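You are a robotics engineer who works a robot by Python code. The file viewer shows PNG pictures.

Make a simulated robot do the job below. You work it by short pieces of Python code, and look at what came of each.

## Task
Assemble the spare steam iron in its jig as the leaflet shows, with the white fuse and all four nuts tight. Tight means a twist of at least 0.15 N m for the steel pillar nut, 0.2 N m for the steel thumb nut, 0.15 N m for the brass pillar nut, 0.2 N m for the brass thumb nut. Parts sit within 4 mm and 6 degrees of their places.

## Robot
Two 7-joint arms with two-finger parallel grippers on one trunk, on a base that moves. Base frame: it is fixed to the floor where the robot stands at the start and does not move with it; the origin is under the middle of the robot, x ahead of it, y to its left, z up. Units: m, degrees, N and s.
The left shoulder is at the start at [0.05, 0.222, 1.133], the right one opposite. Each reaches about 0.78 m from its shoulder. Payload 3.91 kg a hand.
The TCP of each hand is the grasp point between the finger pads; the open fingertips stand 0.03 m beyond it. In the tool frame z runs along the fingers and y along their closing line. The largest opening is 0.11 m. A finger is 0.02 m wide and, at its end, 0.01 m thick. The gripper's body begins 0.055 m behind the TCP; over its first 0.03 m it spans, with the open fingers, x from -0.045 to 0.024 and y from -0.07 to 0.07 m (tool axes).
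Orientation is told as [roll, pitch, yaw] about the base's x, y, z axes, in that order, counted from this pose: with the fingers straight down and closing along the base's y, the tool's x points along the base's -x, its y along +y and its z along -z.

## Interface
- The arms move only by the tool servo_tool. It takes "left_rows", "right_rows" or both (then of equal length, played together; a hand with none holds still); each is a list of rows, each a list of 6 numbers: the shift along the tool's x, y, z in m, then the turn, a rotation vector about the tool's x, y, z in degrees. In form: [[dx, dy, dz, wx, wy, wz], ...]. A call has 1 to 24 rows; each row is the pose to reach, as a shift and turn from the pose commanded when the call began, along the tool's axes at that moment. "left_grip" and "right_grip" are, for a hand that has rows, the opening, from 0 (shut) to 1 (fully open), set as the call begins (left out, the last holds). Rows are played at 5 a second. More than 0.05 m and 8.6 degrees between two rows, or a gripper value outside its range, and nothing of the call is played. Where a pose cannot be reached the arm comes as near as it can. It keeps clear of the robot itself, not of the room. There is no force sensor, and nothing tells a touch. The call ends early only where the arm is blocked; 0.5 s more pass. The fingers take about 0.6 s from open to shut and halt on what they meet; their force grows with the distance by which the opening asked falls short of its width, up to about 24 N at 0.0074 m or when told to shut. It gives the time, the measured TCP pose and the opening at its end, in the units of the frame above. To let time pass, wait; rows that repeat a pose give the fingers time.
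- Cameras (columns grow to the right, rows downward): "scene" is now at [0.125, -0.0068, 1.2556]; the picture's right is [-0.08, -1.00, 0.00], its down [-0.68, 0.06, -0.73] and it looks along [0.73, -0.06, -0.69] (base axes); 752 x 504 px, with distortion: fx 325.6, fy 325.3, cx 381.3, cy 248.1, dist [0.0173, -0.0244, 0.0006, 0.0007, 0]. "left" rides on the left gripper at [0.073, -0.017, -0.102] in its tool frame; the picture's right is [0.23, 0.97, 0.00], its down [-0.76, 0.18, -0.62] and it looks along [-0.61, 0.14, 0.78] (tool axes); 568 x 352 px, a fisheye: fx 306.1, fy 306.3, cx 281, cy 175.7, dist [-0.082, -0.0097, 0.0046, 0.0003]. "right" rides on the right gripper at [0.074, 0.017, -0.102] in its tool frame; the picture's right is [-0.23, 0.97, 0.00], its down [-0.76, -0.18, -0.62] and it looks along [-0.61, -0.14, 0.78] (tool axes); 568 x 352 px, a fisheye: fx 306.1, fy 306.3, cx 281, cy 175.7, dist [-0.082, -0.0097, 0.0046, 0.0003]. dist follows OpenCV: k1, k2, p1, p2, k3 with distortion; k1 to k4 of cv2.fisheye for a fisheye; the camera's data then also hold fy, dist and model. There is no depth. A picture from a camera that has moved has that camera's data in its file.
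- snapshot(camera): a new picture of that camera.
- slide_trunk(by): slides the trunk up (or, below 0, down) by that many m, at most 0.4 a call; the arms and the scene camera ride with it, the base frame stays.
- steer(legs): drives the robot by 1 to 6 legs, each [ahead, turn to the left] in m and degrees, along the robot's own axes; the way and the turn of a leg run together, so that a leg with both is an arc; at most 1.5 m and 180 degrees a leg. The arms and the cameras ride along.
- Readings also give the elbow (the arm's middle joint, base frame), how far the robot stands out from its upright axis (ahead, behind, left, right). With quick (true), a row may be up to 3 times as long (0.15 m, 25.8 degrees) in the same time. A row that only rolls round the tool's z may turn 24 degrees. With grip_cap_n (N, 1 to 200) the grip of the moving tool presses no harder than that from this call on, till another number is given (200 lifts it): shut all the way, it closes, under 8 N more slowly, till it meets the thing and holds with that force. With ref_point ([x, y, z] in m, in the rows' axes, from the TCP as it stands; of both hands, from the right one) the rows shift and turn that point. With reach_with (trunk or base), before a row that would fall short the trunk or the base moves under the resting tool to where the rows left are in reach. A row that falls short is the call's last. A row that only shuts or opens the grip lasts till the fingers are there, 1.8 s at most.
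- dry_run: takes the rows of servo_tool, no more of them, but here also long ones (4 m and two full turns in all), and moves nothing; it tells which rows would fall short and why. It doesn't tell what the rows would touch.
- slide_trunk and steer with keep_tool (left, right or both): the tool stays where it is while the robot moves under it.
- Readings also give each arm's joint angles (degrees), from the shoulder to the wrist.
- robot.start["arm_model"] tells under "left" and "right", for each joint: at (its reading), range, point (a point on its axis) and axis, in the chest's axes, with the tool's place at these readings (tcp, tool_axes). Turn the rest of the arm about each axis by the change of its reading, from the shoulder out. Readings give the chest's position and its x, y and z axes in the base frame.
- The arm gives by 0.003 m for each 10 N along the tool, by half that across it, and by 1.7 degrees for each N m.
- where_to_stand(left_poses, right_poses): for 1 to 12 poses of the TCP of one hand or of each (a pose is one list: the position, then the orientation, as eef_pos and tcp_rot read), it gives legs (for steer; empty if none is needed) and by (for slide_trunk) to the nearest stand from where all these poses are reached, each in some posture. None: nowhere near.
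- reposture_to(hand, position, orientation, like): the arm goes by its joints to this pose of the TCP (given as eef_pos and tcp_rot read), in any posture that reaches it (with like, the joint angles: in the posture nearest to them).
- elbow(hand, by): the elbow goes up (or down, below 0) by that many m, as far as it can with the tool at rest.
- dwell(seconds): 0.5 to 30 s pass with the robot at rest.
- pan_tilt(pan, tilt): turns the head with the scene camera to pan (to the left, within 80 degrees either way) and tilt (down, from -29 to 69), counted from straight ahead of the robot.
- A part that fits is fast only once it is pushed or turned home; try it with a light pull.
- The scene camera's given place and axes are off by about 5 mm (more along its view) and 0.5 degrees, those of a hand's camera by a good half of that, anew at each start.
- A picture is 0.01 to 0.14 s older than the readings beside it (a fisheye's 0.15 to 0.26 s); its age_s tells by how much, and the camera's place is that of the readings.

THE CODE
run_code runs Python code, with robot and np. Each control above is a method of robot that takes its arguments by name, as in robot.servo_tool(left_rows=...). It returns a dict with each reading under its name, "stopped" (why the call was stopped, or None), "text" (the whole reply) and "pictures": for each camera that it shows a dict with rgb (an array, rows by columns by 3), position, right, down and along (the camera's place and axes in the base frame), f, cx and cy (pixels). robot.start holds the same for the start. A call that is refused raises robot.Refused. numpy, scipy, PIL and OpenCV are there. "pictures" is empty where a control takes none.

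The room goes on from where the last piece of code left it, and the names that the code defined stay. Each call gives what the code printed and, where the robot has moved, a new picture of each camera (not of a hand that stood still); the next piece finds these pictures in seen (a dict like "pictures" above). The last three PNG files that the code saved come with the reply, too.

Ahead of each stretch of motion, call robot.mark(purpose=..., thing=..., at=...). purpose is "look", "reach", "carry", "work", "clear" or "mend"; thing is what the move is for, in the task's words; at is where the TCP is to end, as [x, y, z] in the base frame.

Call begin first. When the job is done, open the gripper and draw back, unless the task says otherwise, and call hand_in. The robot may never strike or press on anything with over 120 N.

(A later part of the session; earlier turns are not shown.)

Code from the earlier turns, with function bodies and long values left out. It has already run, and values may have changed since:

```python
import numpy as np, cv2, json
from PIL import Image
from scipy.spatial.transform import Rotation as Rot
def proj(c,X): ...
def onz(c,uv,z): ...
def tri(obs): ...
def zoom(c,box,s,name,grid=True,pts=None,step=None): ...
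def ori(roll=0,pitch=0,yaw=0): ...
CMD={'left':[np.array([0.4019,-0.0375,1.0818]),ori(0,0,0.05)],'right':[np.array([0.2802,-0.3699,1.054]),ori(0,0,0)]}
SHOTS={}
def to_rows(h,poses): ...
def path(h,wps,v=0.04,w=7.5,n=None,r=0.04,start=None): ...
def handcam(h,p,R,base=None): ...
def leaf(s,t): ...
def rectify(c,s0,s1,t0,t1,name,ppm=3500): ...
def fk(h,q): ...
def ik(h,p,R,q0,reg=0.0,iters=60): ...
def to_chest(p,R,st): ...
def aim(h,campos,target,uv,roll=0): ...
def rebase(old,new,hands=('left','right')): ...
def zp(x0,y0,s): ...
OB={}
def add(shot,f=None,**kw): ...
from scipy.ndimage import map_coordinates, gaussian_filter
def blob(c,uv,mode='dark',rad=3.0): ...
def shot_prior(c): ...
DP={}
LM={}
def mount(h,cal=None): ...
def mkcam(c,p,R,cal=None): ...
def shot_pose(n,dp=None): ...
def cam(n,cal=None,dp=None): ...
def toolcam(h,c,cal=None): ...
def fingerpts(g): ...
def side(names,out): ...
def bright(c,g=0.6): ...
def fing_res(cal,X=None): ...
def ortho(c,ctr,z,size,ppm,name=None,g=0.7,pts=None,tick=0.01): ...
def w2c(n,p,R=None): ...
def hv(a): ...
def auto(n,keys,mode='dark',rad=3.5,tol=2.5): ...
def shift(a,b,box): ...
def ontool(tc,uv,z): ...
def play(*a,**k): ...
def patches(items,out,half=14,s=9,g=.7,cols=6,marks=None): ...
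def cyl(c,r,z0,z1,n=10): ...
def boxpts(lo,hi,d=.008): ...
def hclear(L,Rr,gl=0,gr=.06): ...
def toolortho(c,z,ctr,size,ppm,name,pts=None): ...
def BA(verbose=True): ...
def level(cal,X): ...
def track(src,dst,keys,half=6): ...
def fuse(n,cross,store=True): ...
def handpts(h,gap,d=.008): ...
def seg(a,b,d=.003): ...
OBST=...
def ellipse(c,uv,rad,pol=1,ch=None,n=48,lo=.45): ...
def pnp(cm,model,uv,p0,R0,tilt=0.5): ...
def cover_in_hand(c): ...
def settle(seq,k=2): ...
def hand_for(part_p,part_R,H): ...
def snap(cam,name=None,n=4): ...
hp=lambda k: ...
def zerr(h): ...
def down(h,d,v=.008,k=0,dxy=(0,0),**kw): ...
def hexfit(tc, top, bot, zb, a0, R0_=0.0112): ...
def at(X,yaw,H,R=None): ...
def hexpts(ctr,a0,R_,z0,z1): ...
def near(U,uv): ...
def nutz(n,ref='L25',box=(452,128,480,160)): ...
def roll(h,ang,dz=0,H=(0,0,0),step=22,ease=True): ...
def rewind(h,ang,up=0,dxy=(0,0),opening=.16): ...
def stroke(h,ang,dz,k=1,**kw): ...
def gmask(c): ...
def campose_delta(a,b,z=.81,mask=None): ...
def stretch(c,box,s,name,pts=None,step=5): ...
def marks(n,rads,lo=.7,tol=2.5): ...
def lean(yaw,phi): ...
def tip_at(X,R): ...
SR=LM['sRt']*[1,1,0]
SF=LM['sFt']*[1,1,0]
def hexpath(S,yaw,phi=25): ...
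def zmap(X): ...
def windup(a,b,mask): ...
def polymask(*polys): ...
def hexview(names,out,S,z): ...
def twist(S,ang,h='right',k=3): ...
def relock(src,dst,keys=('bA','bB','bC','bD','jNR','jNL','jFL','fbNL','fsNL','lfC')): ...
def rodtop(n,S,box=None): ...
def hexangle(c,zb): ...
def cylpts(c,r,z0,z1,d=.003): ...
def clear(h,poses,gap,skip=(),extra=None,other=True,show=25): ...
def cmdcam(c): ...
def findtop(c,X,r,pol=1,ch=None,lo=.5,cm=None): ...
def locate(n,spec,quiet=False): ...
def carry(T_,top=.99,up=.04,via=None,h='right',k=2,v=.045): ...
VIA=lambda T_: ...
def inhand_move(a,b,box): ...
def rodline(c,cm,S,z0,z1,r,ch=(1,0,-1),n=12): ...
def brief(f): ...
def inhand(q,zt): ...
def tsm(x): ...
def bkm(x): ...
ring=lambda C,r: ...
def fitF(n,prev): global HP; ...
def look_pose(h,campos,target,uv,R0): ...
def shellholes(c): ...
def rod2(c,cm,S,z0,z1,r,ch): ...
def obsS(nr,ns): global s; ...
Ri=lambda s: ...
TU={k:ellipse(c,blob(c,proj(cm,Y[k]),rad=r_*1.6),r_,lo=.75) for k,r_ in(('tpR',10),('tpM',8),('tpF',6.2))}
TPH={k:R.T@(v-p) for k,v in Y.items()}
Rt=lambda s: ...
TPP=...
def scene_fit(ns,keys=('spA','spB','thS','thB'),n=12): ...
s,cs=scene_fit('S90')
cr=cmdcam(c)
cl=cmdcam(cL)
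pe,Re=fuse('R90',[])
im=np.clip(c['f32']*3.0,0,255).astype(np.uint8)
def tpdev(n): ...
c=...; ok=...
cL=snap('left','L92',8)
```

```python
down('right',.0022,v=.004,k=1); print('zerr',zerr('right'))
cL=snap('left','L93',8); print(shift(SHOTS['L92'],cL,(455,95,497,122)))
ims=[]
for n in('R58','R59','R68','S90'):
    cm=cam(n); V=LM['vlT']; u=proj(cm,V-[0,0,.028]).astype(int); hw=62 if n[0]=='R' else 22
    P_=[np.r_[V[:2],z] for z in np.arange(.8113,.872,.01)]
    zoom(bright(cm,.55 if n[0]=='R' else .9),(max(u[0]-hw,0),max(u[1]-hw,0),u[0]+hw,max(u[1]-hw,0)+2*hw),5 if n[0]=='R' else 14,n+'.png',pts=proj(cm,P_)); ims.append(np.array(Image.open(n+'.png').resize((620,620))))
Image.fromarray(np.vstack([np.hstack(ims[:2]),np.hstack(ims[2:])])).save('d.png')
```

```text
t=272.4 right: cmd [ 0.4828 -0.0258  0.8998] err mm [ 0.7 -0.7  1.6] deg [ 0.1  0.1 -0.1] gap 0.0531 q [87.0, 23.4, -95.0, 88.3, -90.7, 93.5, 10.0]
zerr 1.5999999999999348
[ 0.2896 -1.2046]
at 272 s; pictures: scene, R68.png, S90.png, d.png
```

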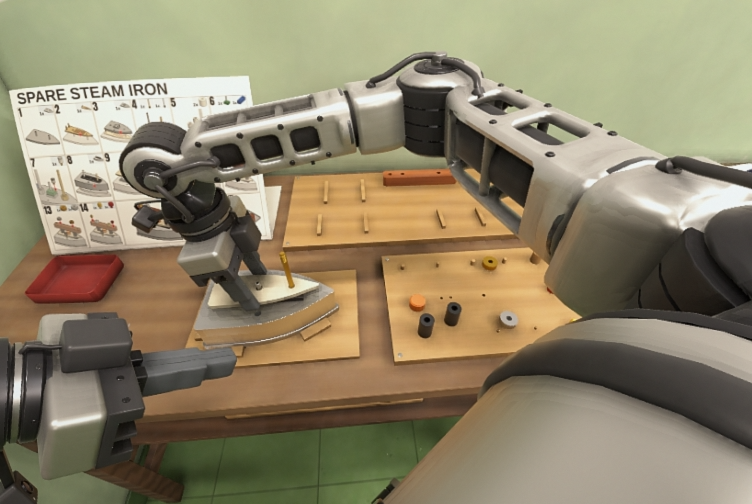

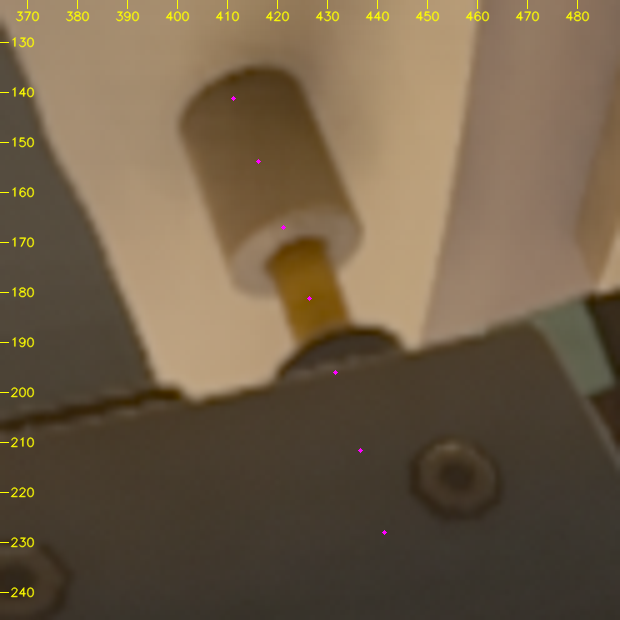

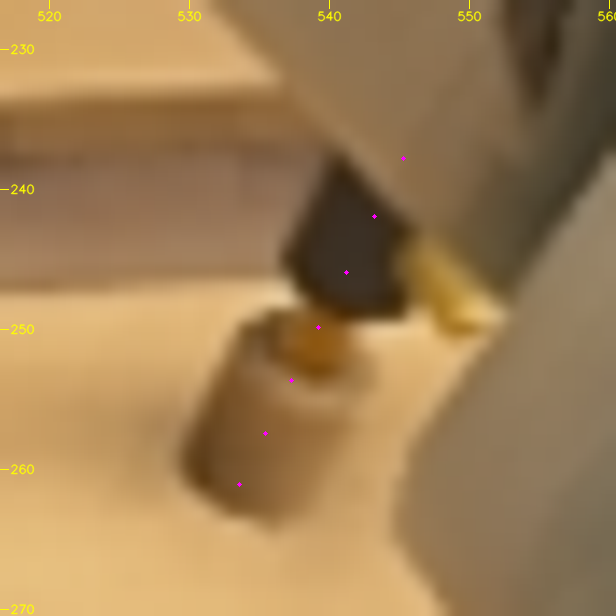

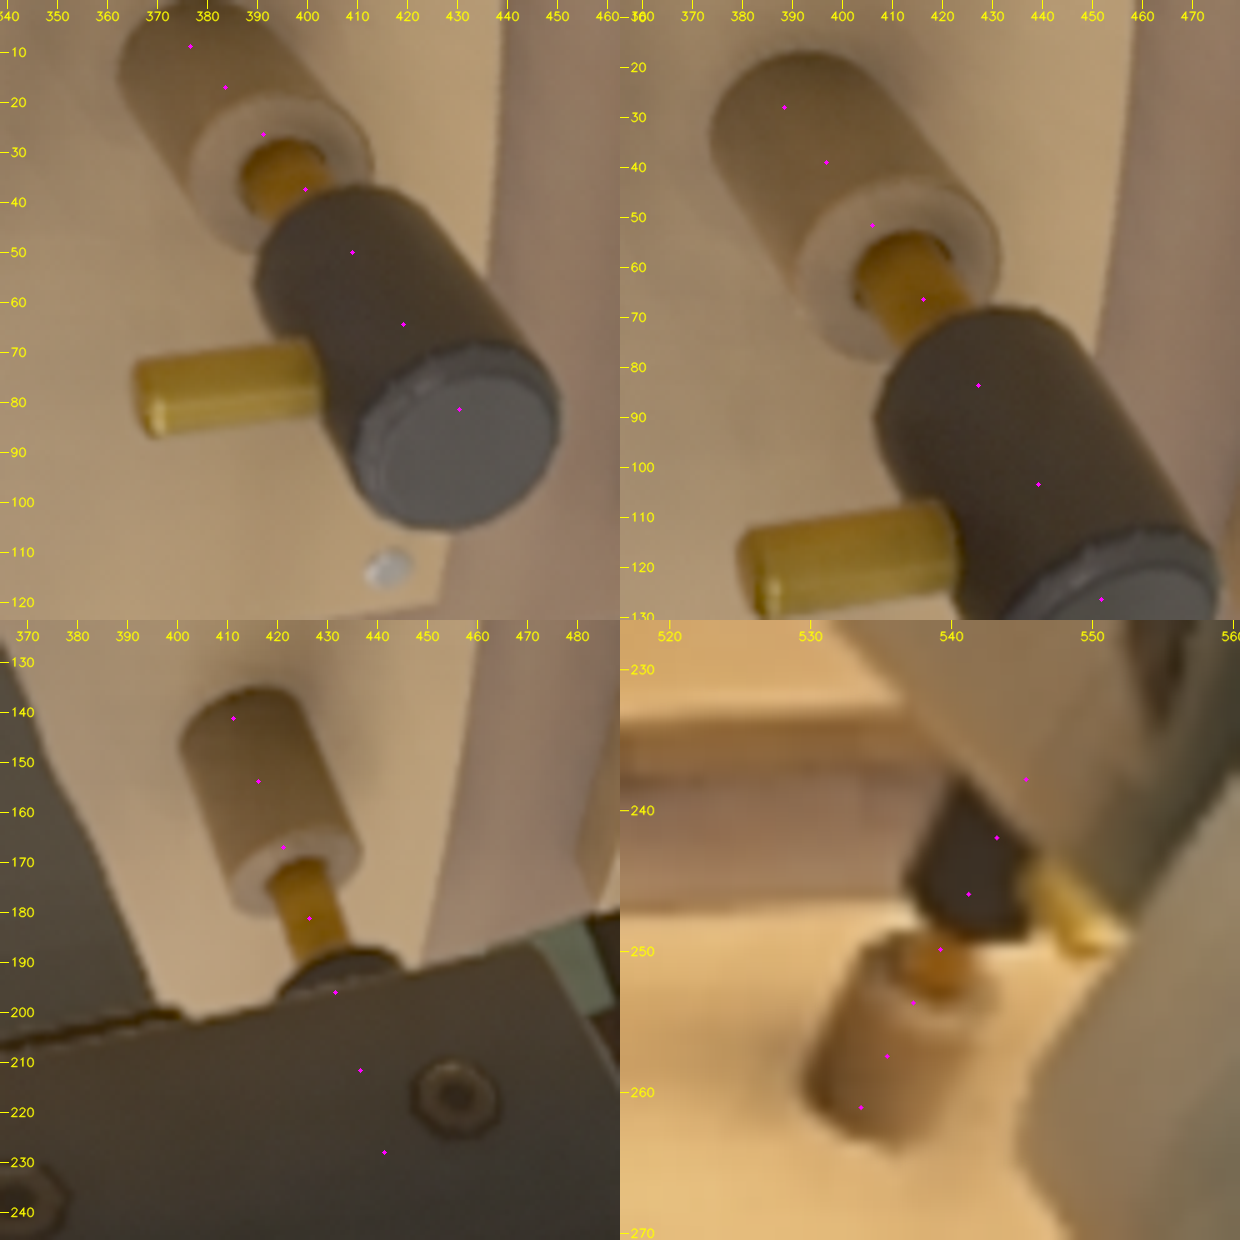

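```python
def tri_valve():
    obs=[(cam('R58'),(429.5,88)),(cam('R59'),None)]
cV=cam('R58'); V=onz(cV,(429.8,88.5),.872); print(V, onz(cV,(395.5,34.5),.835), onz(cam('R59'),(412,60.5),.835))
V=np.array([.5825,-.5075,.872])
RV=ori(0,0,3); GV=tip_at([V[0],V[1],.8555],RV)
OBST['plate']=TPP@CMD['right'][1].T+CMD['right'][0]
p,R=CMD['right']; st=(p+[0,0,.001],R)
seq=settle(path('right',[(p+[0,0,.05],R),([.51,-.05,1.0],R),([.55,-.22,1.0],lean(-45,-5)),([.58,-.47,.965],RV),(GV[0]+[0,0,.04],RV),GV],v=.044,w=8.2,r=.03,start=st),2)
k=5
m=clear('right',seq[:k],.066,skip=('iron','plate')); 
CMD0=CMD['right']; CMD['right']=list(seq[k-1]); m2=min(clear('right',seq[k:],.033,skip=('valve',)),clear('right',seq[k:k+5],.066)); 
CMD['right']=[np.array([.4507,-.0375,.98]),RV]; m3=clear('right',[(np.array([.4507,-.0375,.9085]),RV)],.016,skip=('plate',),show=45); CMD['right']=CMD0
r=play(right=seq,dry=True)
if min(m,m2)>=5 and 'every row' in r['text']:
    robot.mark(purpose='clear',thing='top plate',at=st[0].tolist())
    play(right=[st,st],rg=.6)
    robot.mark(purpose='reach',thing='valve',at=GV[0].tolist())
    play(right=seq[:k]); play(right=seq[k:],rg=.3)
    c=snap('right','R94',8); cm=cmdcam(c)
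    zoom(bright(c,.6),(220,30,340,180),7,'a.png',pts=proj(cm,[V,np.r_[V[:2],.835]]))
    c=snap('left','L94',10); zoom(c,(340,50,520,190),6,'b.png')
```

```text
[ 0.5827 -0.5093  0.872 ] [ 0.5835 -0.5089  0.835 ] [ 0.584  -0.5084  0.835 ]
clearance mm,row {'pillarS': (9, 0), 'pillarB': (21, 3)}
clearance mm,row {}
clearance mm,row {}
clearance mm,row {'pillarS': (18, 0), 'pillarB': (18, 0), 'tstat': (22, 0), 'iron': (19, 0), 'left hand': (4, 0)}
20 rows; every row is in reach
t=272.9 right: cmd [ 0.4828 -0.0258  0.9008] err mm [ 0.6 -0.5  0.3] deg [-0.   0.1 -0.1] gap 0.0656 q [87.0, 23.4, -95.0, 88.4, -90.8, 93.5, 10.1]
t=274.5 right: cmd [ 0.5216 -0.0991  1.    ] err mm [0.2 0.2 1.9] deg [ 0.3 -0.  -0.2] gap 0.0656 q [97.8, 39.3, -90.1, 100.1, -83.8, 102.0, -6.2]
t=278.0 right: cmd [ 0.5825 -0.5075  0.8855] err mm [-0.8  0.6 -1.1] deg [ 0.   0.  -0.3] gap 0.0329 q [90.0, 113.1, -101.7, 109.8, -93.9, 79.1, -147.8]
at 278 s; pictures: scene, right, a.png, b.png
```

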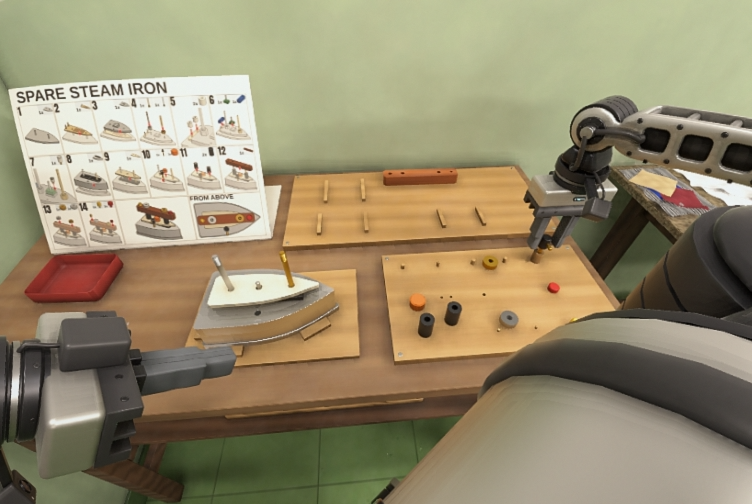

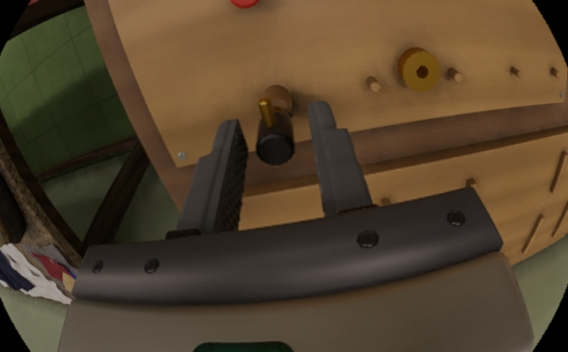

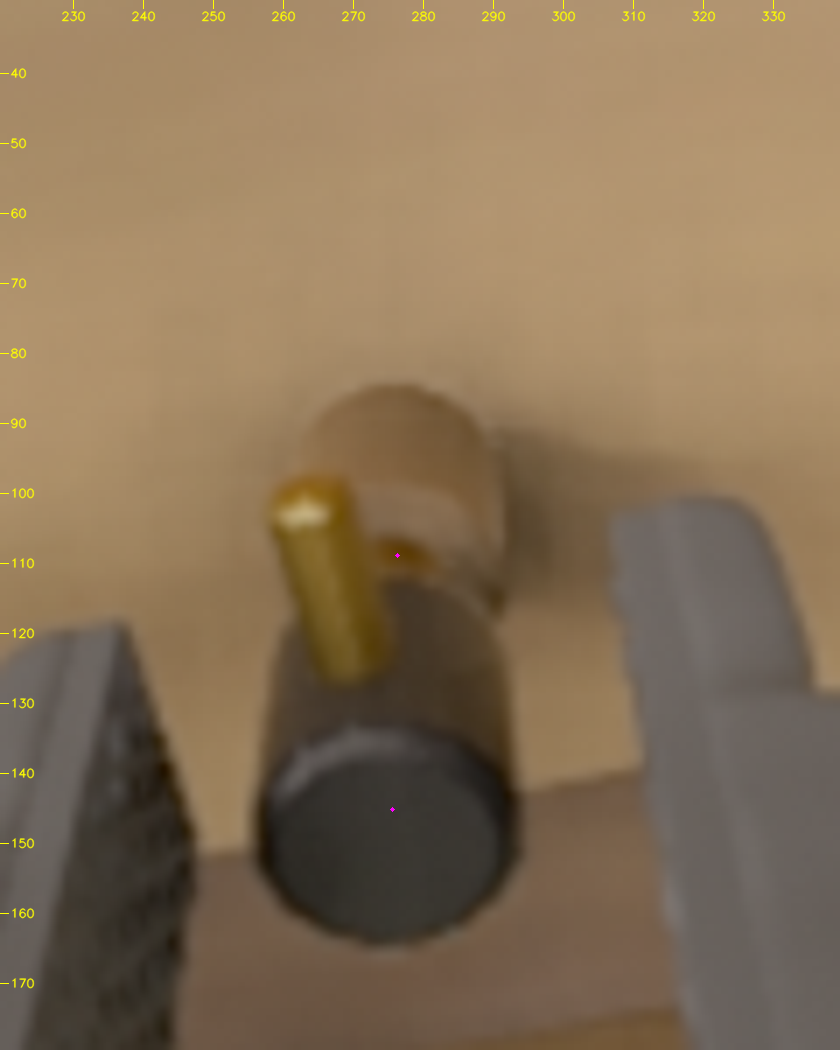

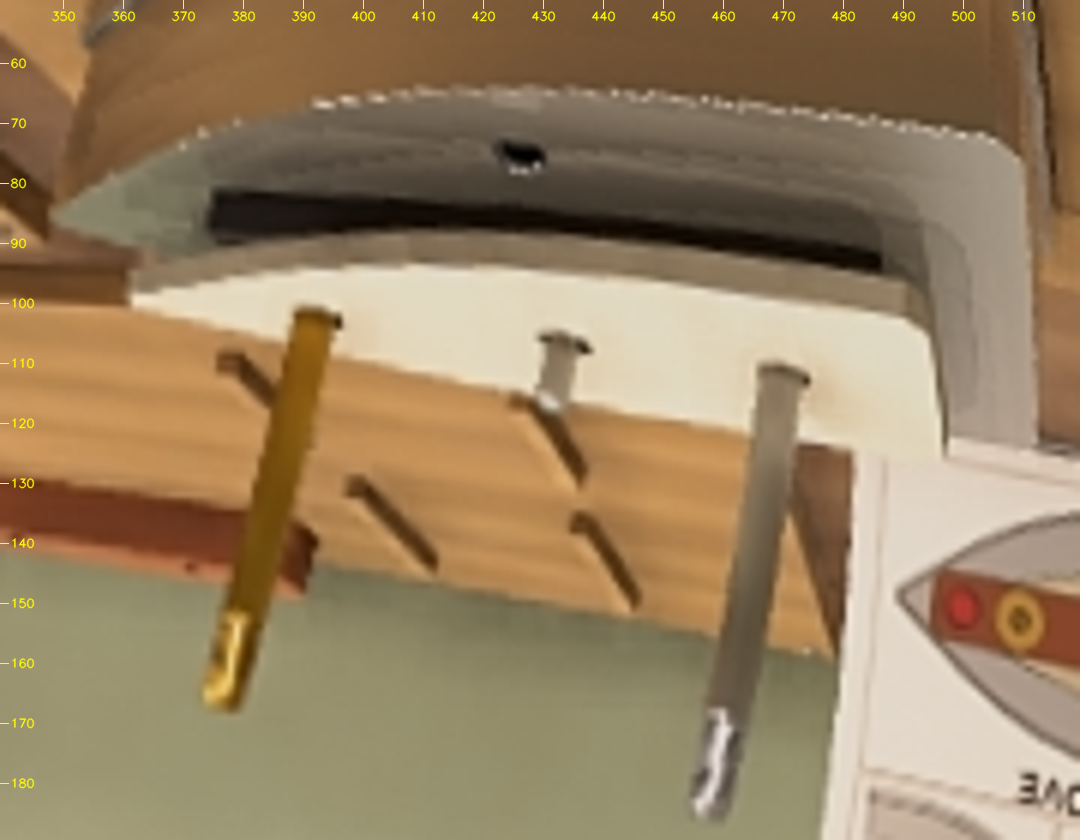

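```python
c=SHOTS['R94']
OB[('R58','bead2')]=np.array([276,107.]); OB[('R58','red')]=ellipse(SHOTS['R58'],(236.3,47),15,pol=-1,ch=(1,-1,0),lo=.7) 
OB.pop(('R58','red'))
for n,g in(('R58',(442,113)),('R59',(494,127)),('R94',(181,155))):
    pass
pe,Re=locate('R94',{'thB':(.0042,1)})
cm=cam('R94'); qt=ellipse(c,(275.2,150.6),15,pol=1,lo=.8); print(qt)
X,res=tri([(cm,(275.2,150.6)),(cam('R58'),(429.8,90))]); print('top',X,res)
X2,res=tri([(cm,(277,111.5)),(cam('R58'),(395.5,34.5)),(cam('R59'),(412,60.5))]); print('holder top',X2,res)
sp,res=tri([(cm,(263.6,101.5)),(cam('R58'),(368,79.5)),(cam('R59'),(382.5,121.5))]); print('spout tip',sp,res)
sb=onz(cm,(270,124),sp[2]); d=sp-np.r_[X[:2],sp[2]]; print('spout azimuth',np.degrees(np.arctan2(d[1],d[0])),np.degrees(np.arctan2(*(sp-sb)[1::-1])))
print('fingertip centre',pe+Re[:,2]*.03)
```

```text
[('thB', [0.0, 1.8])]
R94 dp [-0.79  0.12 -0.25 -0.01  0.03  0.06] res [ 0.1 -0.5]
[275.593  150.5619]
top [ 0.5812 -0.5073  0.8752] [array([-0.1, -0.9]), array([1. , 0.4])]
holder top [ 0.5822 -0.5068  0.8376] [array([0.1, 1.2]), array([-0.4, -1. ]), array([-1.2,  0.6])]
spout tip [ 0.5619 -0.5089  0.8647] [array([-0.2, -0.6]), array([ 0.8, -0.8]), array([0., 1.])]
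spout azimuth -175.18648012482416 -177.336962461901
fingertip centre [ 0.5814 -0.5071  0.8548]
at 278 s; pictures: none, as the robot has not moved
```

```python
p,R=CMD['right']
play(right=[(p,R)]*3,rg=0)
c=snap('right','R95',8); zoom(bright(c,.6),(235,80,315,175),10,'a.png'); DP['R95']=DP['R94'].copy(); pe,Re=locate('R95',{'thB':(.0042,1)})
qt=ellipse(c,(275.4,150.6),15,pol=1,lo=.8); Vt=onz(cam('R95'),qt,.8752); HV=Re.T@(Vt-pe); print(qt,HV*1e3)
OBST.pop('valve',None); OBST['holder']=cylpts([.582,-.507],.009,.812,.838)
# valve: cap top 75 mm above the tip of its pin at most
T_=at(np.r_[LM['cS'][:2],.8597+.010+.070],0,HV,R); print(T_[0])
VP=np.vstack([cylpts([0,0],.0035,-.072,-.02),cylpts([0,0],.008,-.022,0)])@R+HV
s0=[(p+[0,0,z],R) for z in(.003,.012,.025,.04)]
seq=settle(path('right',[(p+[0,0,.075],R),([.47,-.24,.99],R),([.437,-.10,.985],R),(np.r_[T_[0][:2]+[-.002,0],.975],R),T_],v=.042,r=.025,start=s0[-1]),3)
pl,Rl=CMD['left']; PL=(pl+[-.026,.006,-.004],Rl); sL=path('left',[PL],n=7)
CL0=CMD['left']; CMD['left']=list(PL); m=clear('right',s0+seq,.016,extra=VP,skip=('holder',),show=40); CMD['left']=CL0
r=play(right=s0+seq,left=sL,dry=True)
```

```text
t=278.9 right: cmd [ 0.5825 -0.5075  0.8855] err mm [-0.9  0.5 -0.9] deg [ 0.   0.  -0.3] gap 0.0165 q [90.0, 113.2, -101.7, 109.8, -94.0, 79.1, -147.8]
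[('thB', [-0.5, -0.8])]
R95 dp [-0.36  0.27 -0.01  0.01  0.02  0.02] res [ 0.2 -0.2]
[275.9829 148.9593] [0.2683 0.2997 9.9276]
[ 0.451  -0.0378  0.9496]
clearance mm,row {'pillarS': (20, 18), 'pillarB': (24, 18), 'tstat': (27, 18), 'iron': (8, 18), 'plate': (3, 18), 'left hand': (23, 18)}
22 rows; every row is in reach
at 279 s; pictures: scene, right, a.png
```

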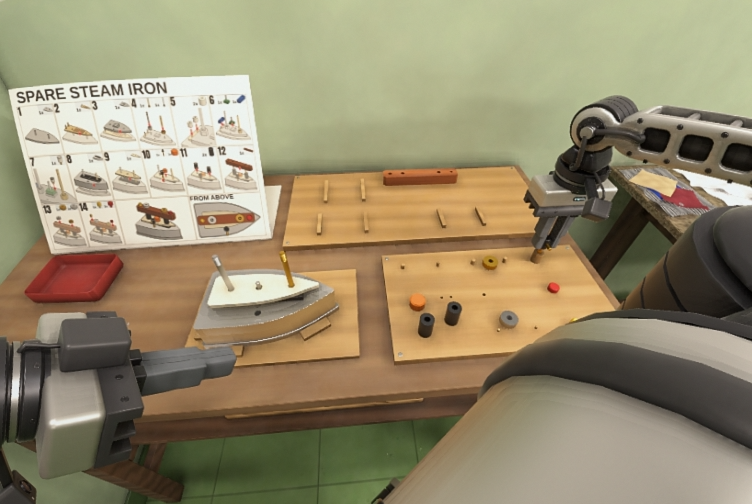

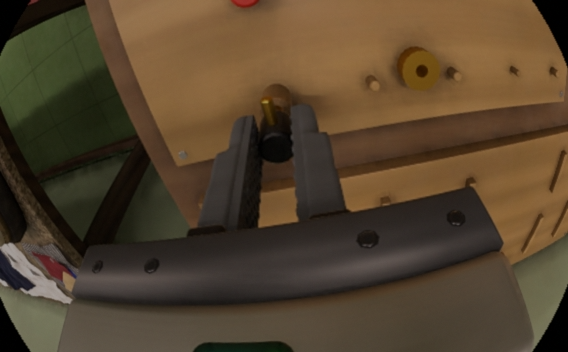

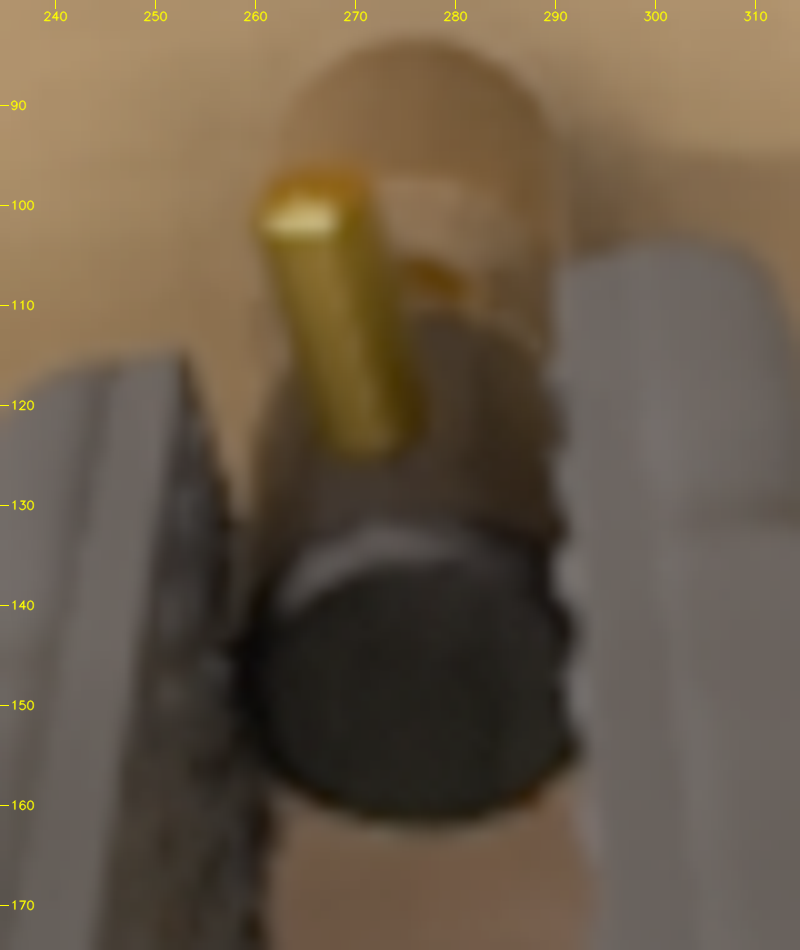

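```python
T_=(T_[0]+[-.0012,0,0],T_[1])
seq=settle(path('right',[(p+[0,0,.075],R),([.47,-.24,.99],R),([.437,-.10,.985],R),(np.r_[T_[0][:2]+[-.002,0],.975],R),T_],v=.042,r=.025,start=s0[-1]),3)
robot.mark(purpose='carry',thing='valve',at=[.4507,-.0375,.909])
play(right=s0+seq,left=sL)
c=snap('right','R96',10); zoom(bright(c,.7),(220,40,340,180),7,'a.png',pts=proj(cmdcam(c),[np.r_[LM['cS'][:2],.8597]]))
c=snap('left','L96',12); cl=cmdcam(c); u=proj(cl,np.r_[LM['cS'][:2],.89]).astype(int)
zoom(c,(u[0]-45,u[1]-50,u[0]+45,u[1]+50),10,'b.png',pts=proj(cl,[np.r_[LM['cS'][:2],z] for z in np.arange(.8597,.94,.01)]))
s,cs=scene_fit('S96'); zoom(s,(225,270,290,325),15,'c.png',pts=proj(cs,[np.r_[LM['cS'][:2],z] for z in np.arange(.8597,.94,.01)]))
```

```text
t=283.4 left: cmd [ 0.2888 -0.0402  0.9779] err mm [ 0.  -0.1  0.2] deg [-0.1  0.  -0. ] gap 0.0 q [102.0, 49.1, -112.7, 135.6, 101.9, -24.2, -10.8]
t=283.4 right: cmd [ 0.4498 -0.0378  0.9496] err mm [-0.3  0.6  3. ] deg [ 0.   0.  -0.3] gap 0.0165 q [92.7, 30.7, -92.0, 104.3, -87.8, 88.7, -71.4]
lost bB 0.69
lost bD 0.94
S96 dp [ 0.04 -0.01 -0.02  0.01 -0.01 -0.02] res [-0.2  0.2 -0.2  0.   0.1  0.1 -0.   0.1 -0.3  0.  -0.1  0.4  0.1 -0.4  0.6 -0.4  0.   0.1]
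at 283 s; pictures: scene, right, left, a.png, b.png, c.png
```

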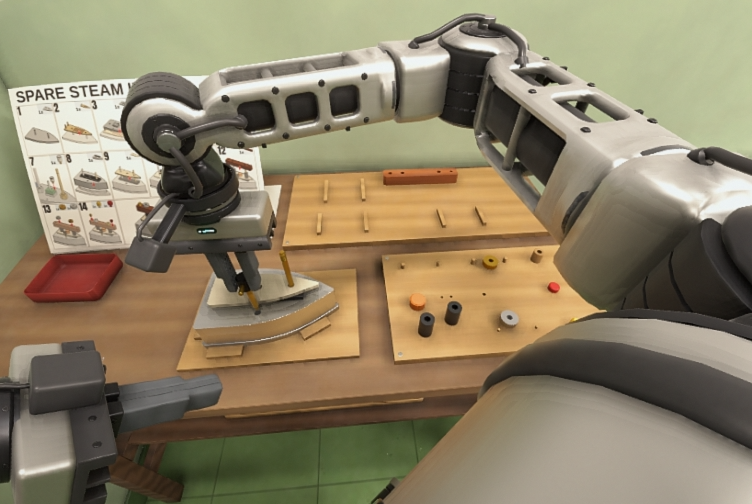

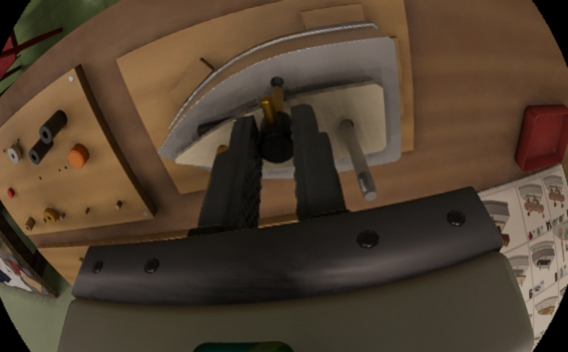

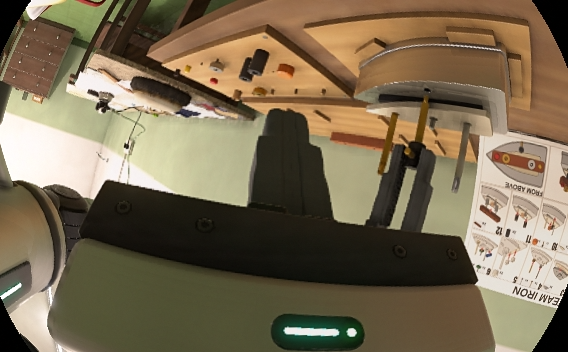

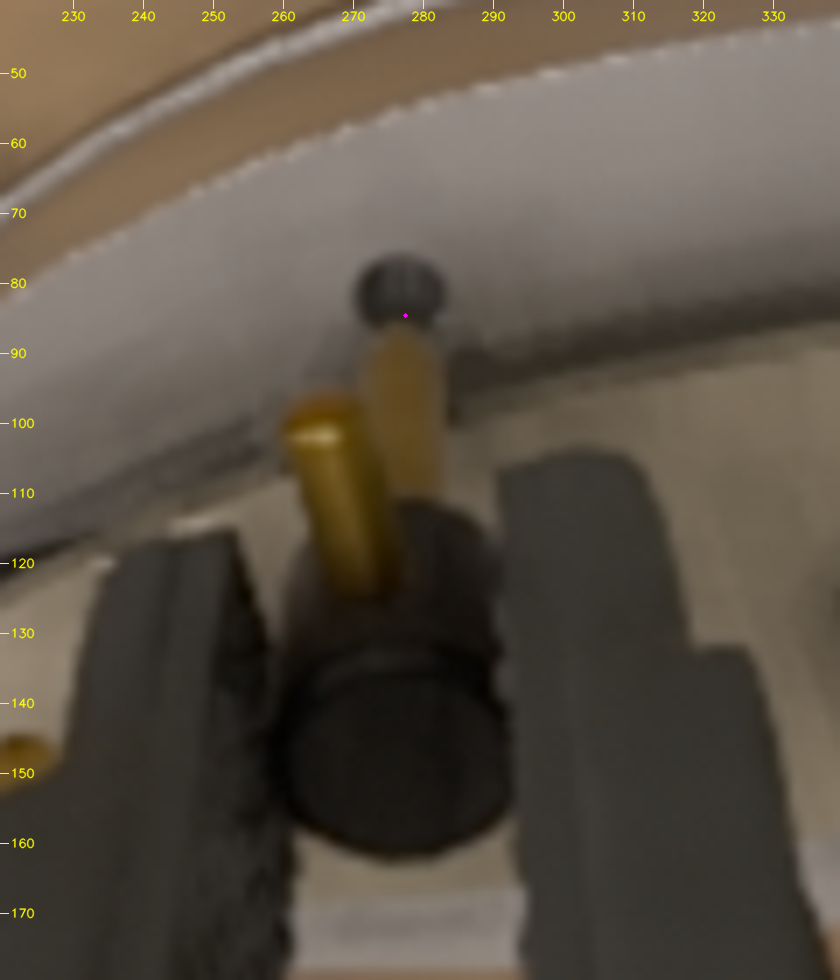

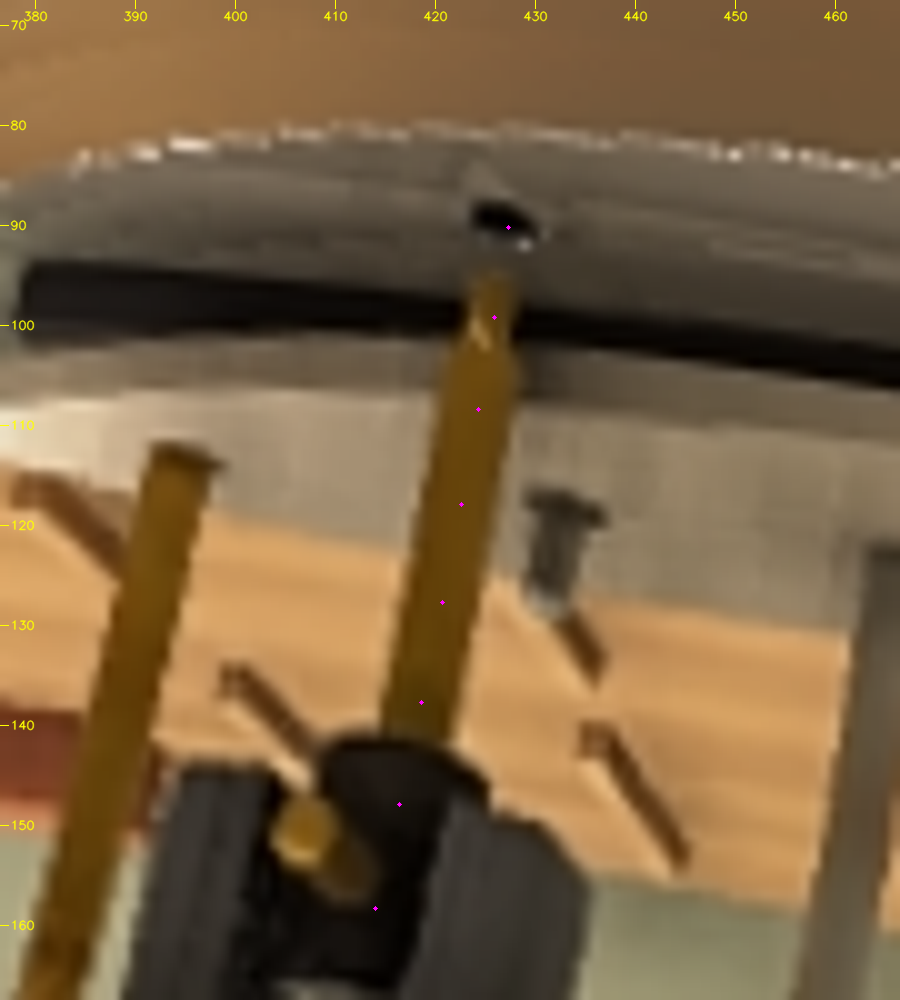

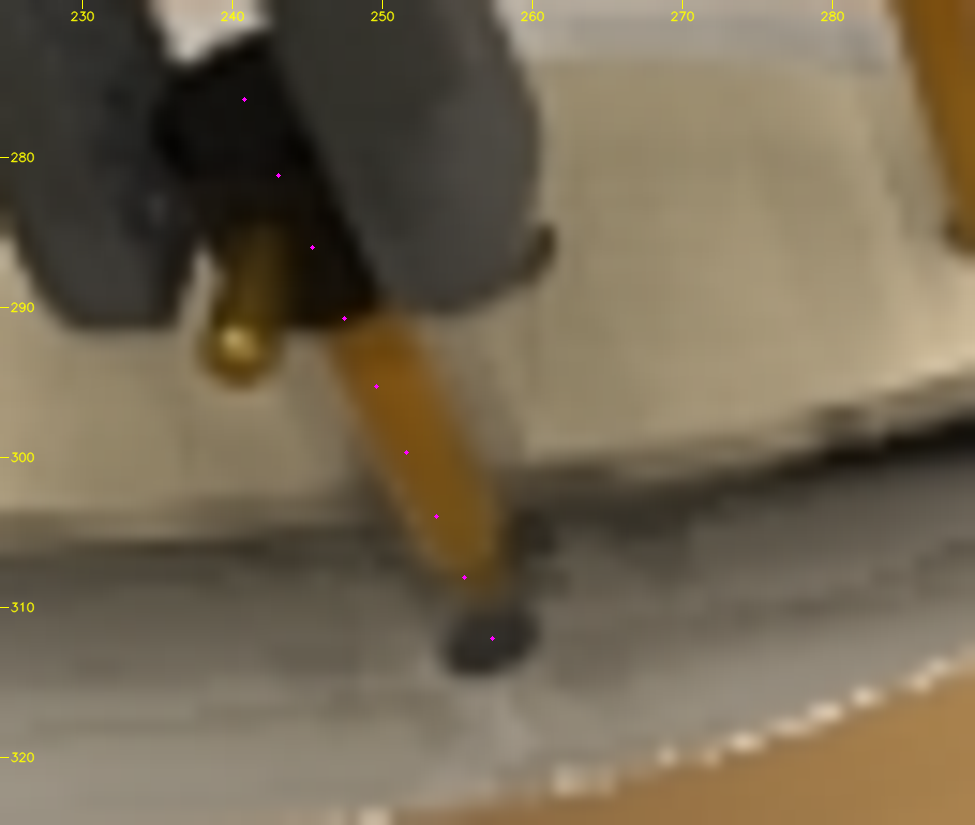

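```python
c=SHOTS['R96']; HP=[1.5]*3+[.15]*3
patches([('R96',LM[k]) for k in('jNR','jFR','nsNL','nsFL','spA','spB','thS','thB','bA','bB','bC','bD')],'a.png',half=10,s=9)
patches([('L96',LM[k]) for k in('jNR','jNL','jFL','nsNL','nsFL','spA','spB','bA','bB','bC','bD','lfC')],'b.png',half=10,s=9)
HP=[.7]*3+[.15]*3
stretch(SHOTS['L96'],(412,84,442,114),28,'c.png',step=2)
```

```text
at 283 s; pictures: a.png, b.png, c.png
```

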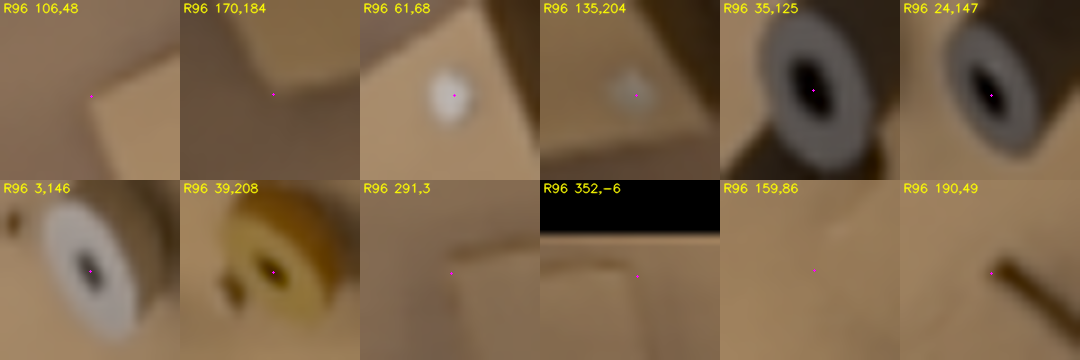

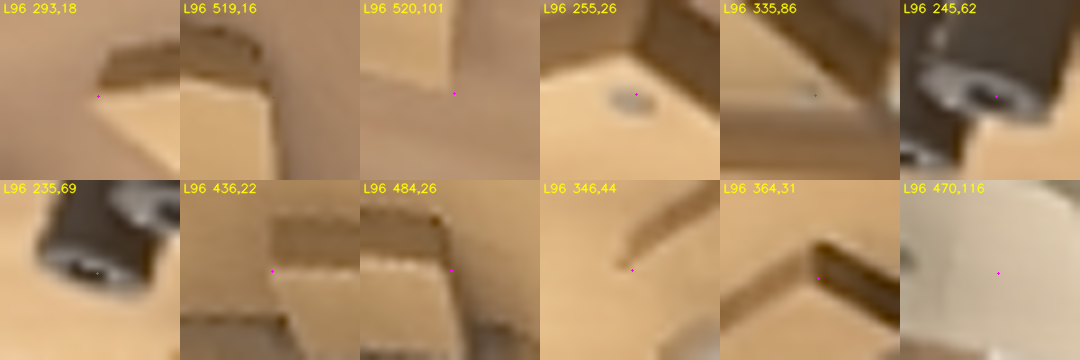

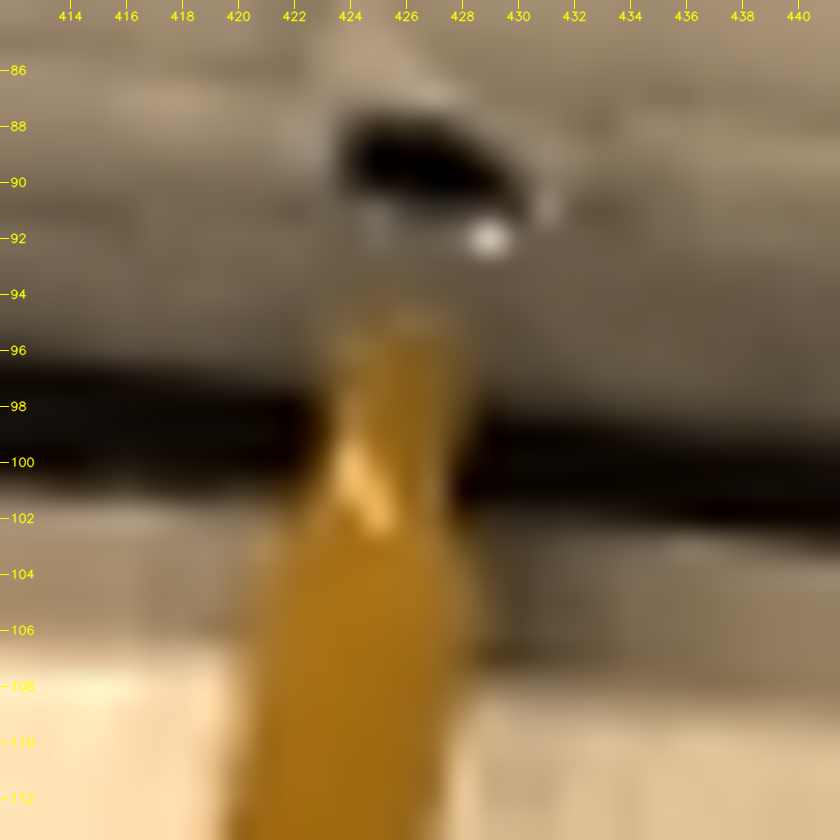

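```python
c=SHOTS['R96']; cm=cam('R96')
for k in('spA','spB','thS','thB'): OB[('R96',k)]=blob(c,proj(cm,LM[k]),rad=3.8 if k[0]=='s' else 3)
OB[('R96','nsNL')]=np.array([70.5,78.1]); OB[('R96','nsFL')]=np.array([144.7,213.4]); OB[('R96','bA')]=np.array([300.3,12.1]); OB[('R96','bB')]=np.array([361.2,3.4]); OB[('R96','jNR')]=np.array([115.5,58.6])
print({k:np.round(OB[('R96',k)]-proj(cm,LM[k]),1) for s_,k in OB if s_=='R96'})
HP=[1.2]*3+[.15]*3; pe,Re=fuse('R96',[]); cm=cam('R96'); print(pe-CMD['right'][0])
cL=SHOTS['L96']; cl=cam('L96')
for k,(x0,y0,u,v) in {'jNR':(293,18,90,97),'jNL':(519,16,88,95),'jFL':(520,101,87,94),'nsNL':(255,26,91,101),'nsFL':(335,86,89,93),'spA':(245,62,84,96),'spB':(235,69,91,91),'bA':(436,22,92,92),'bB':(484,26,87,88),'bC':(346,44,85,90)}.items(): OB[('L96',k)]=np.array([x0+u/9-.5,y0+v/9-.5])
fuse('L96',[]); cl=cam('L96'); HP=[.7]*3+[.15]*3
s=SHOTS['S96']; cs=cam('S96')
hR=ellipse(c,(276.7,81.3),6,lo=.6); print(hR)
Hs,res=tri([(cm,hR),(cl,(426.8,89.7)),(cs,(257.1,312.3))]); print('shell hole',Hs,res,(Hs-LM['cS'])*1e3)
# stem line from its outline in the three views
def mid(c,cmx,P0,P1,r,ch):
    g=c['f32']@np.array(ch,np.float32); U=proj(cmx,np.linspace(P0,P1,10)); t=U[-1]-U[0];t/=np.linalg.norm(t);nn=np.array([-t[1],t[0]])
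    f=np.linalg.norm(proj(cmx,P0+np.cross([0,0,1],P0-cmx['position'])/np.linalg.norm(np.cross([0,0,1],P0-cmx['position']))*r)-proj(cmx,P0)); o=np.arange(-f-3,f+3,.05)
    v=np.mean([map_coordinates(g,[u[1]+o*nn[1],u[0]+o*nn[0]],order=3) for u in U],0); d=np.gradient(v)
    a=o[d.argmax()];b=o[d.argmin()]; return U.mean(0)+nn*(a+b)/2,nn,abs(b-a)/f*r
def stem(views,z,x0):
    A=[];b=[]
    for c_,cmx in views:
        u,nn,w=mid(c_,cmx,np.r_[x0,z-.004],np.r_[x0,z+.004],.0035,(0,0,-1)); X0=np.r_[x0,z]
        J=np.array([(proj(cmx,X0+e)-proj(cmx,X0))@nn for e in np.eye(3)[:2]*.001]); A.append(J); b.append((u-proj(cmx,X0))@nn); print('  ',c_['cam'],np.round(J,2),round(b[-1],2),'dia',round(w*1e3,1))
    return x0+np.linalg.lstsq(np.array(A),np.array(b),rcond=None)[0]*1e-3
for z in(.885,.9): print(z,(stem([(c,cm),(cL,cl),(s,cs)],z,LM['cS'][:2]+[.001,0])-LM['cS'][:2])*1e3)
print('cap',(pe+Re@HV-LM['cS'])*1e3)
print('tip',tri([(cm,(277,87.5)),(cl,(425.8,95.2))]))
```

```text
{'spA': array([-0.1, -0.2]), 'spB': array([-0.3, -0.2]), 'thS': array([-0. ,  0.1]), 'thB': array([-0.1, -0. ]), 'nsNL': array([-0.4,  0. ]), 'nsFL': array([-0.6, -0.8]), 'bA': array([-0.3, -0.8]), 'bB': array([-1.1, -0.8]), 'jNR': array([-0.1,  0.3])}
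R96 dp [ 0.36  0.35  0.41  0.05 -0.04 -0.06] res [-0.2  0.1  0.2  0.1 -0.2 -0.2 -0.  -0.2  0.3 -0.3  0.7  0.8 -0.9  0.5  0.6  0.3 -0.5 -1.1]
[0.0002 0.0006 0.0016]
L96 dp [ 0.34  0.2  -0.28  0.05 -0.01  0.11] res [ 0.2 -0.   0.3  0.3  0.6 -0.3 -0.3 -1.3  0.   0.5  1.1  0.2 -0.2  0.6 -1.3 -0.3 -0.   0.4  0.1 -0. ]
[276.6175  81.6316]
shell hole [ 0.4497 -0.0373  0.8597] [array([-0.2,  0.5]), array([0.1, 0.1]), array([-0.1,  0.3])] [-0.9783  0.2255 23.9175]
   right [-0.34 -1.64] 1.89 dia 8.3
   left [-0.32 -0.95] 0.13 dia 7.6
   scene [ 0.41 -0.68] 1.05 dia 6.4
0.885 [ 2.0415 -1.1228]
   right [-0.36 -1.76] -0.55 dia 7.3
   left [-0.32 -0.96] 0.0 dia 7.6
   scene [ 0.42 -0.69] 0.48 dia 7.1
0.9 [ 1.9825 -0.0052]
cap [ -0.9479   0.6076 105.4656]
tip (array([ 0.4514, -0.0376,  0.8651]), [array([-0.6, -0.1]), array([0.4, 0.1])])
at 283 s; pictures: none, as the robot has not moved
```

```python
p,R=CMD['right']; tipw=np.array([.4517,-.0377,.8651]); off=p-pe
HTIP=Re.T@(tipw-pe)
R2=Rot.from_euler('y',1.5,degrees=True).as_matrix()@R
T2=(np.array([.4501,-.0374,.8631])-R2@HTIP+off,R2)
seq=path('right',[T2],n=2)+[(T2[0]-[0,0,z],R2) for z in(.003,.007,.011,.0145,.016,.016,.016)]
play(right=seq); print('zerr',zerr('right'))
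c=snap('right','R97',8); zoom(bright(c,.7),(220,40,340,180),7,'a.png')
cL=snap('left','L97',10); zoom(cL,(385,70,465,160),10,'b.png')
def fitR(n,prev):
    global HP
    DP[n]=DP[prev].copy(); track(prev,n,[k for s_,k in OB if s_==prev]); HP=[2]*3+[.2]*3; o=fuse(n,[]); HP=[.7]*3+[.15]*3; return o
pe,Re=fitR('R97','R96'); print('tip',pe+Re@HTIP,pe-CMD['right'][0])
```

```text
t=285.3 right: cmd [ 0.4505 -0.0375  0.9316] err mm [0.1 0.7 7.9] deg [ 0.1 -0.1 -0.1] gap 0.0165 q [90.9, 31.0, -92.4, 103.5, -88.4, 87.3, -72.5]
zerr 7.859225893591115
lost bA 0.95
lost bB 0.85
R97 dp [-0.17  0.11  3.63 -0.01 -0.13 -0.05] res [-0.2 -0.1  0.3  0.1  0.  -0.6 -0.2 -0.4  0.1 -0.1  0.4  1.5 -0.5 -0.3]
tip [ 0.45   -0.0375  0.8523] [-0.0001  0.0004  0.0068]
at 285 s; pictures: scene, right, a.png, b.png
```

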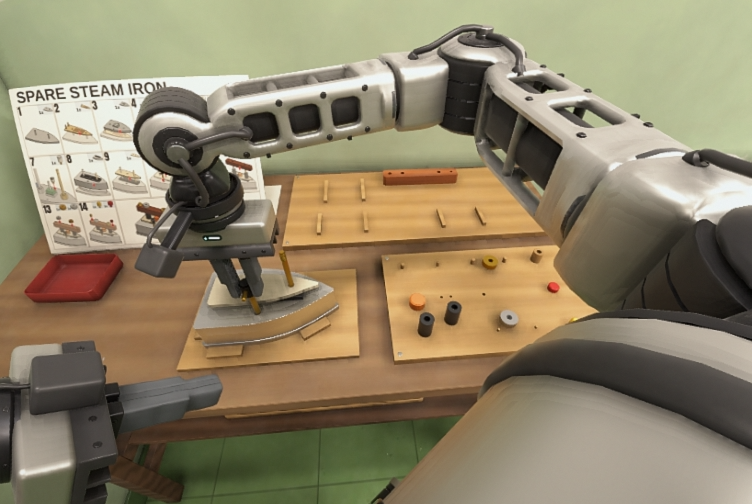

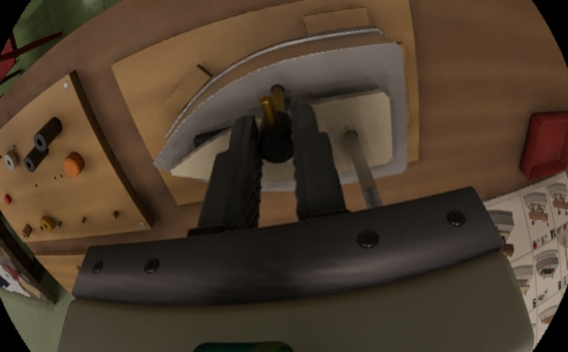

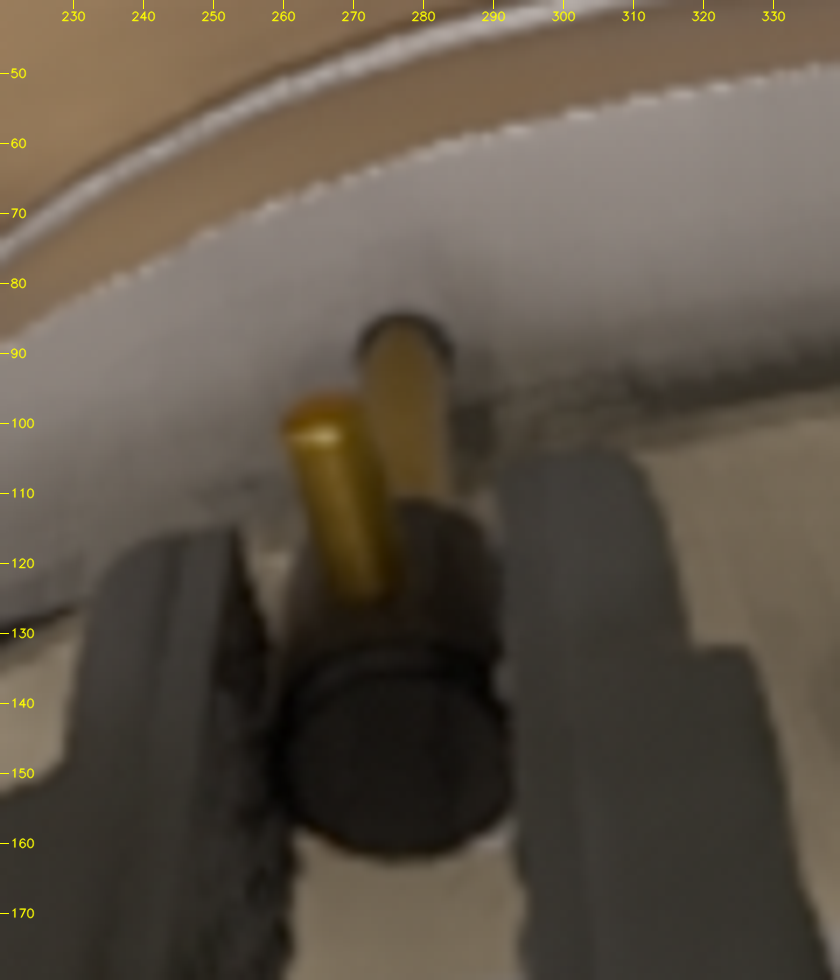

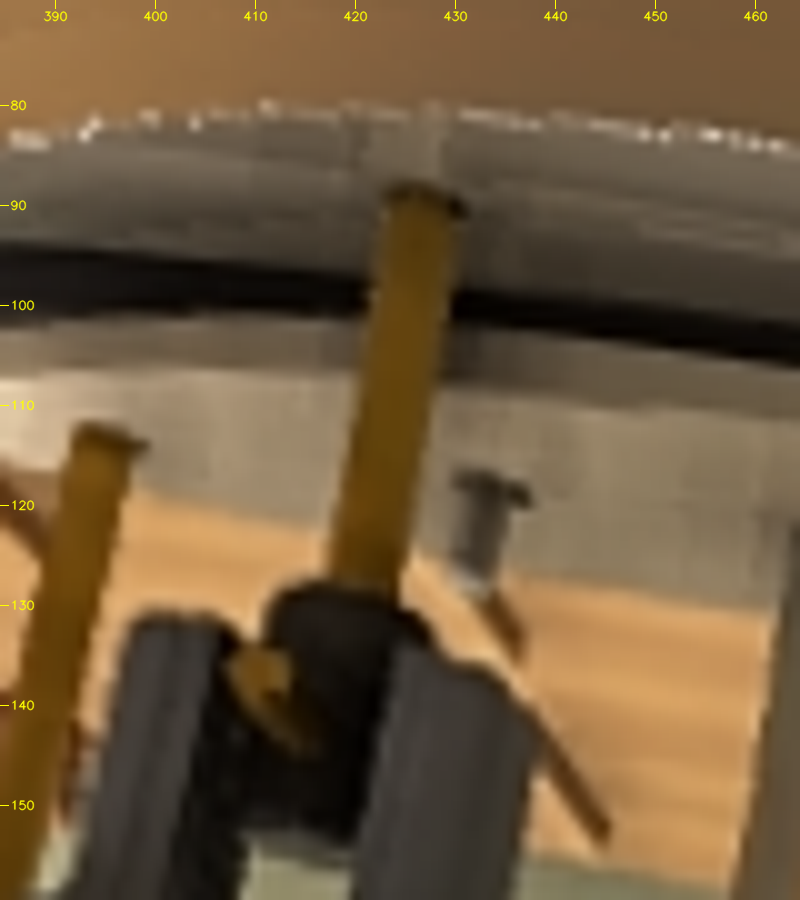

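```python
robot.mark(purpose='mend',thing='valve',at=[.4499,-.037,.932])
p,R=CMD['right']; q=p+[-.0007,.0005,0]
play(right=[(p+[0,0,.0035],R),(p+[-.0003,.0002,.0058],R),(q+[0,0,.0058],R),(q+[0,0,.0045],R),(q+[0,0,.002],R),(q+[0,0,.001],R),(q+[0,0,.001],R)]); print('zerr',zerr('right'))
c=snap('right','R98',8); stretch(c,(260,72,296,112),22,'a.png',step=2)
cL=snap('left','L98',10); zoom(cL,(385,70,465,160),10,'b.png')
pe,Re=fitR('R98','R97'); print('tip',pe+Re@HTIP,pe-CMD['right'][0])
```

```text
t=286.8 right: cmd [ 0.4498 -0.037   0.9326] err mm [0.4 0.3 1.5] deg [ 0.   0.1 -0.1] gap 0.0165 q [90.4, 30.8, -92.6, 103.5, -88.7, 87.0, -72.4]
zerr 1.459225893591154
R98 dp [-0.27  0.67  1.41  0.05 -0.06 -0.04] res [-0.1 -0.2  0.2  0.  -0.1 -0.6 -0.3 -0.3  0.3  0.4  0.7  0.9 -0.6 -0.3]
tip [ 0.449  -0.0366  0.8485] [-0.0001  0.0008  0.002 ]
at 287 s; pictures: scene, right, a.png, b.png
```

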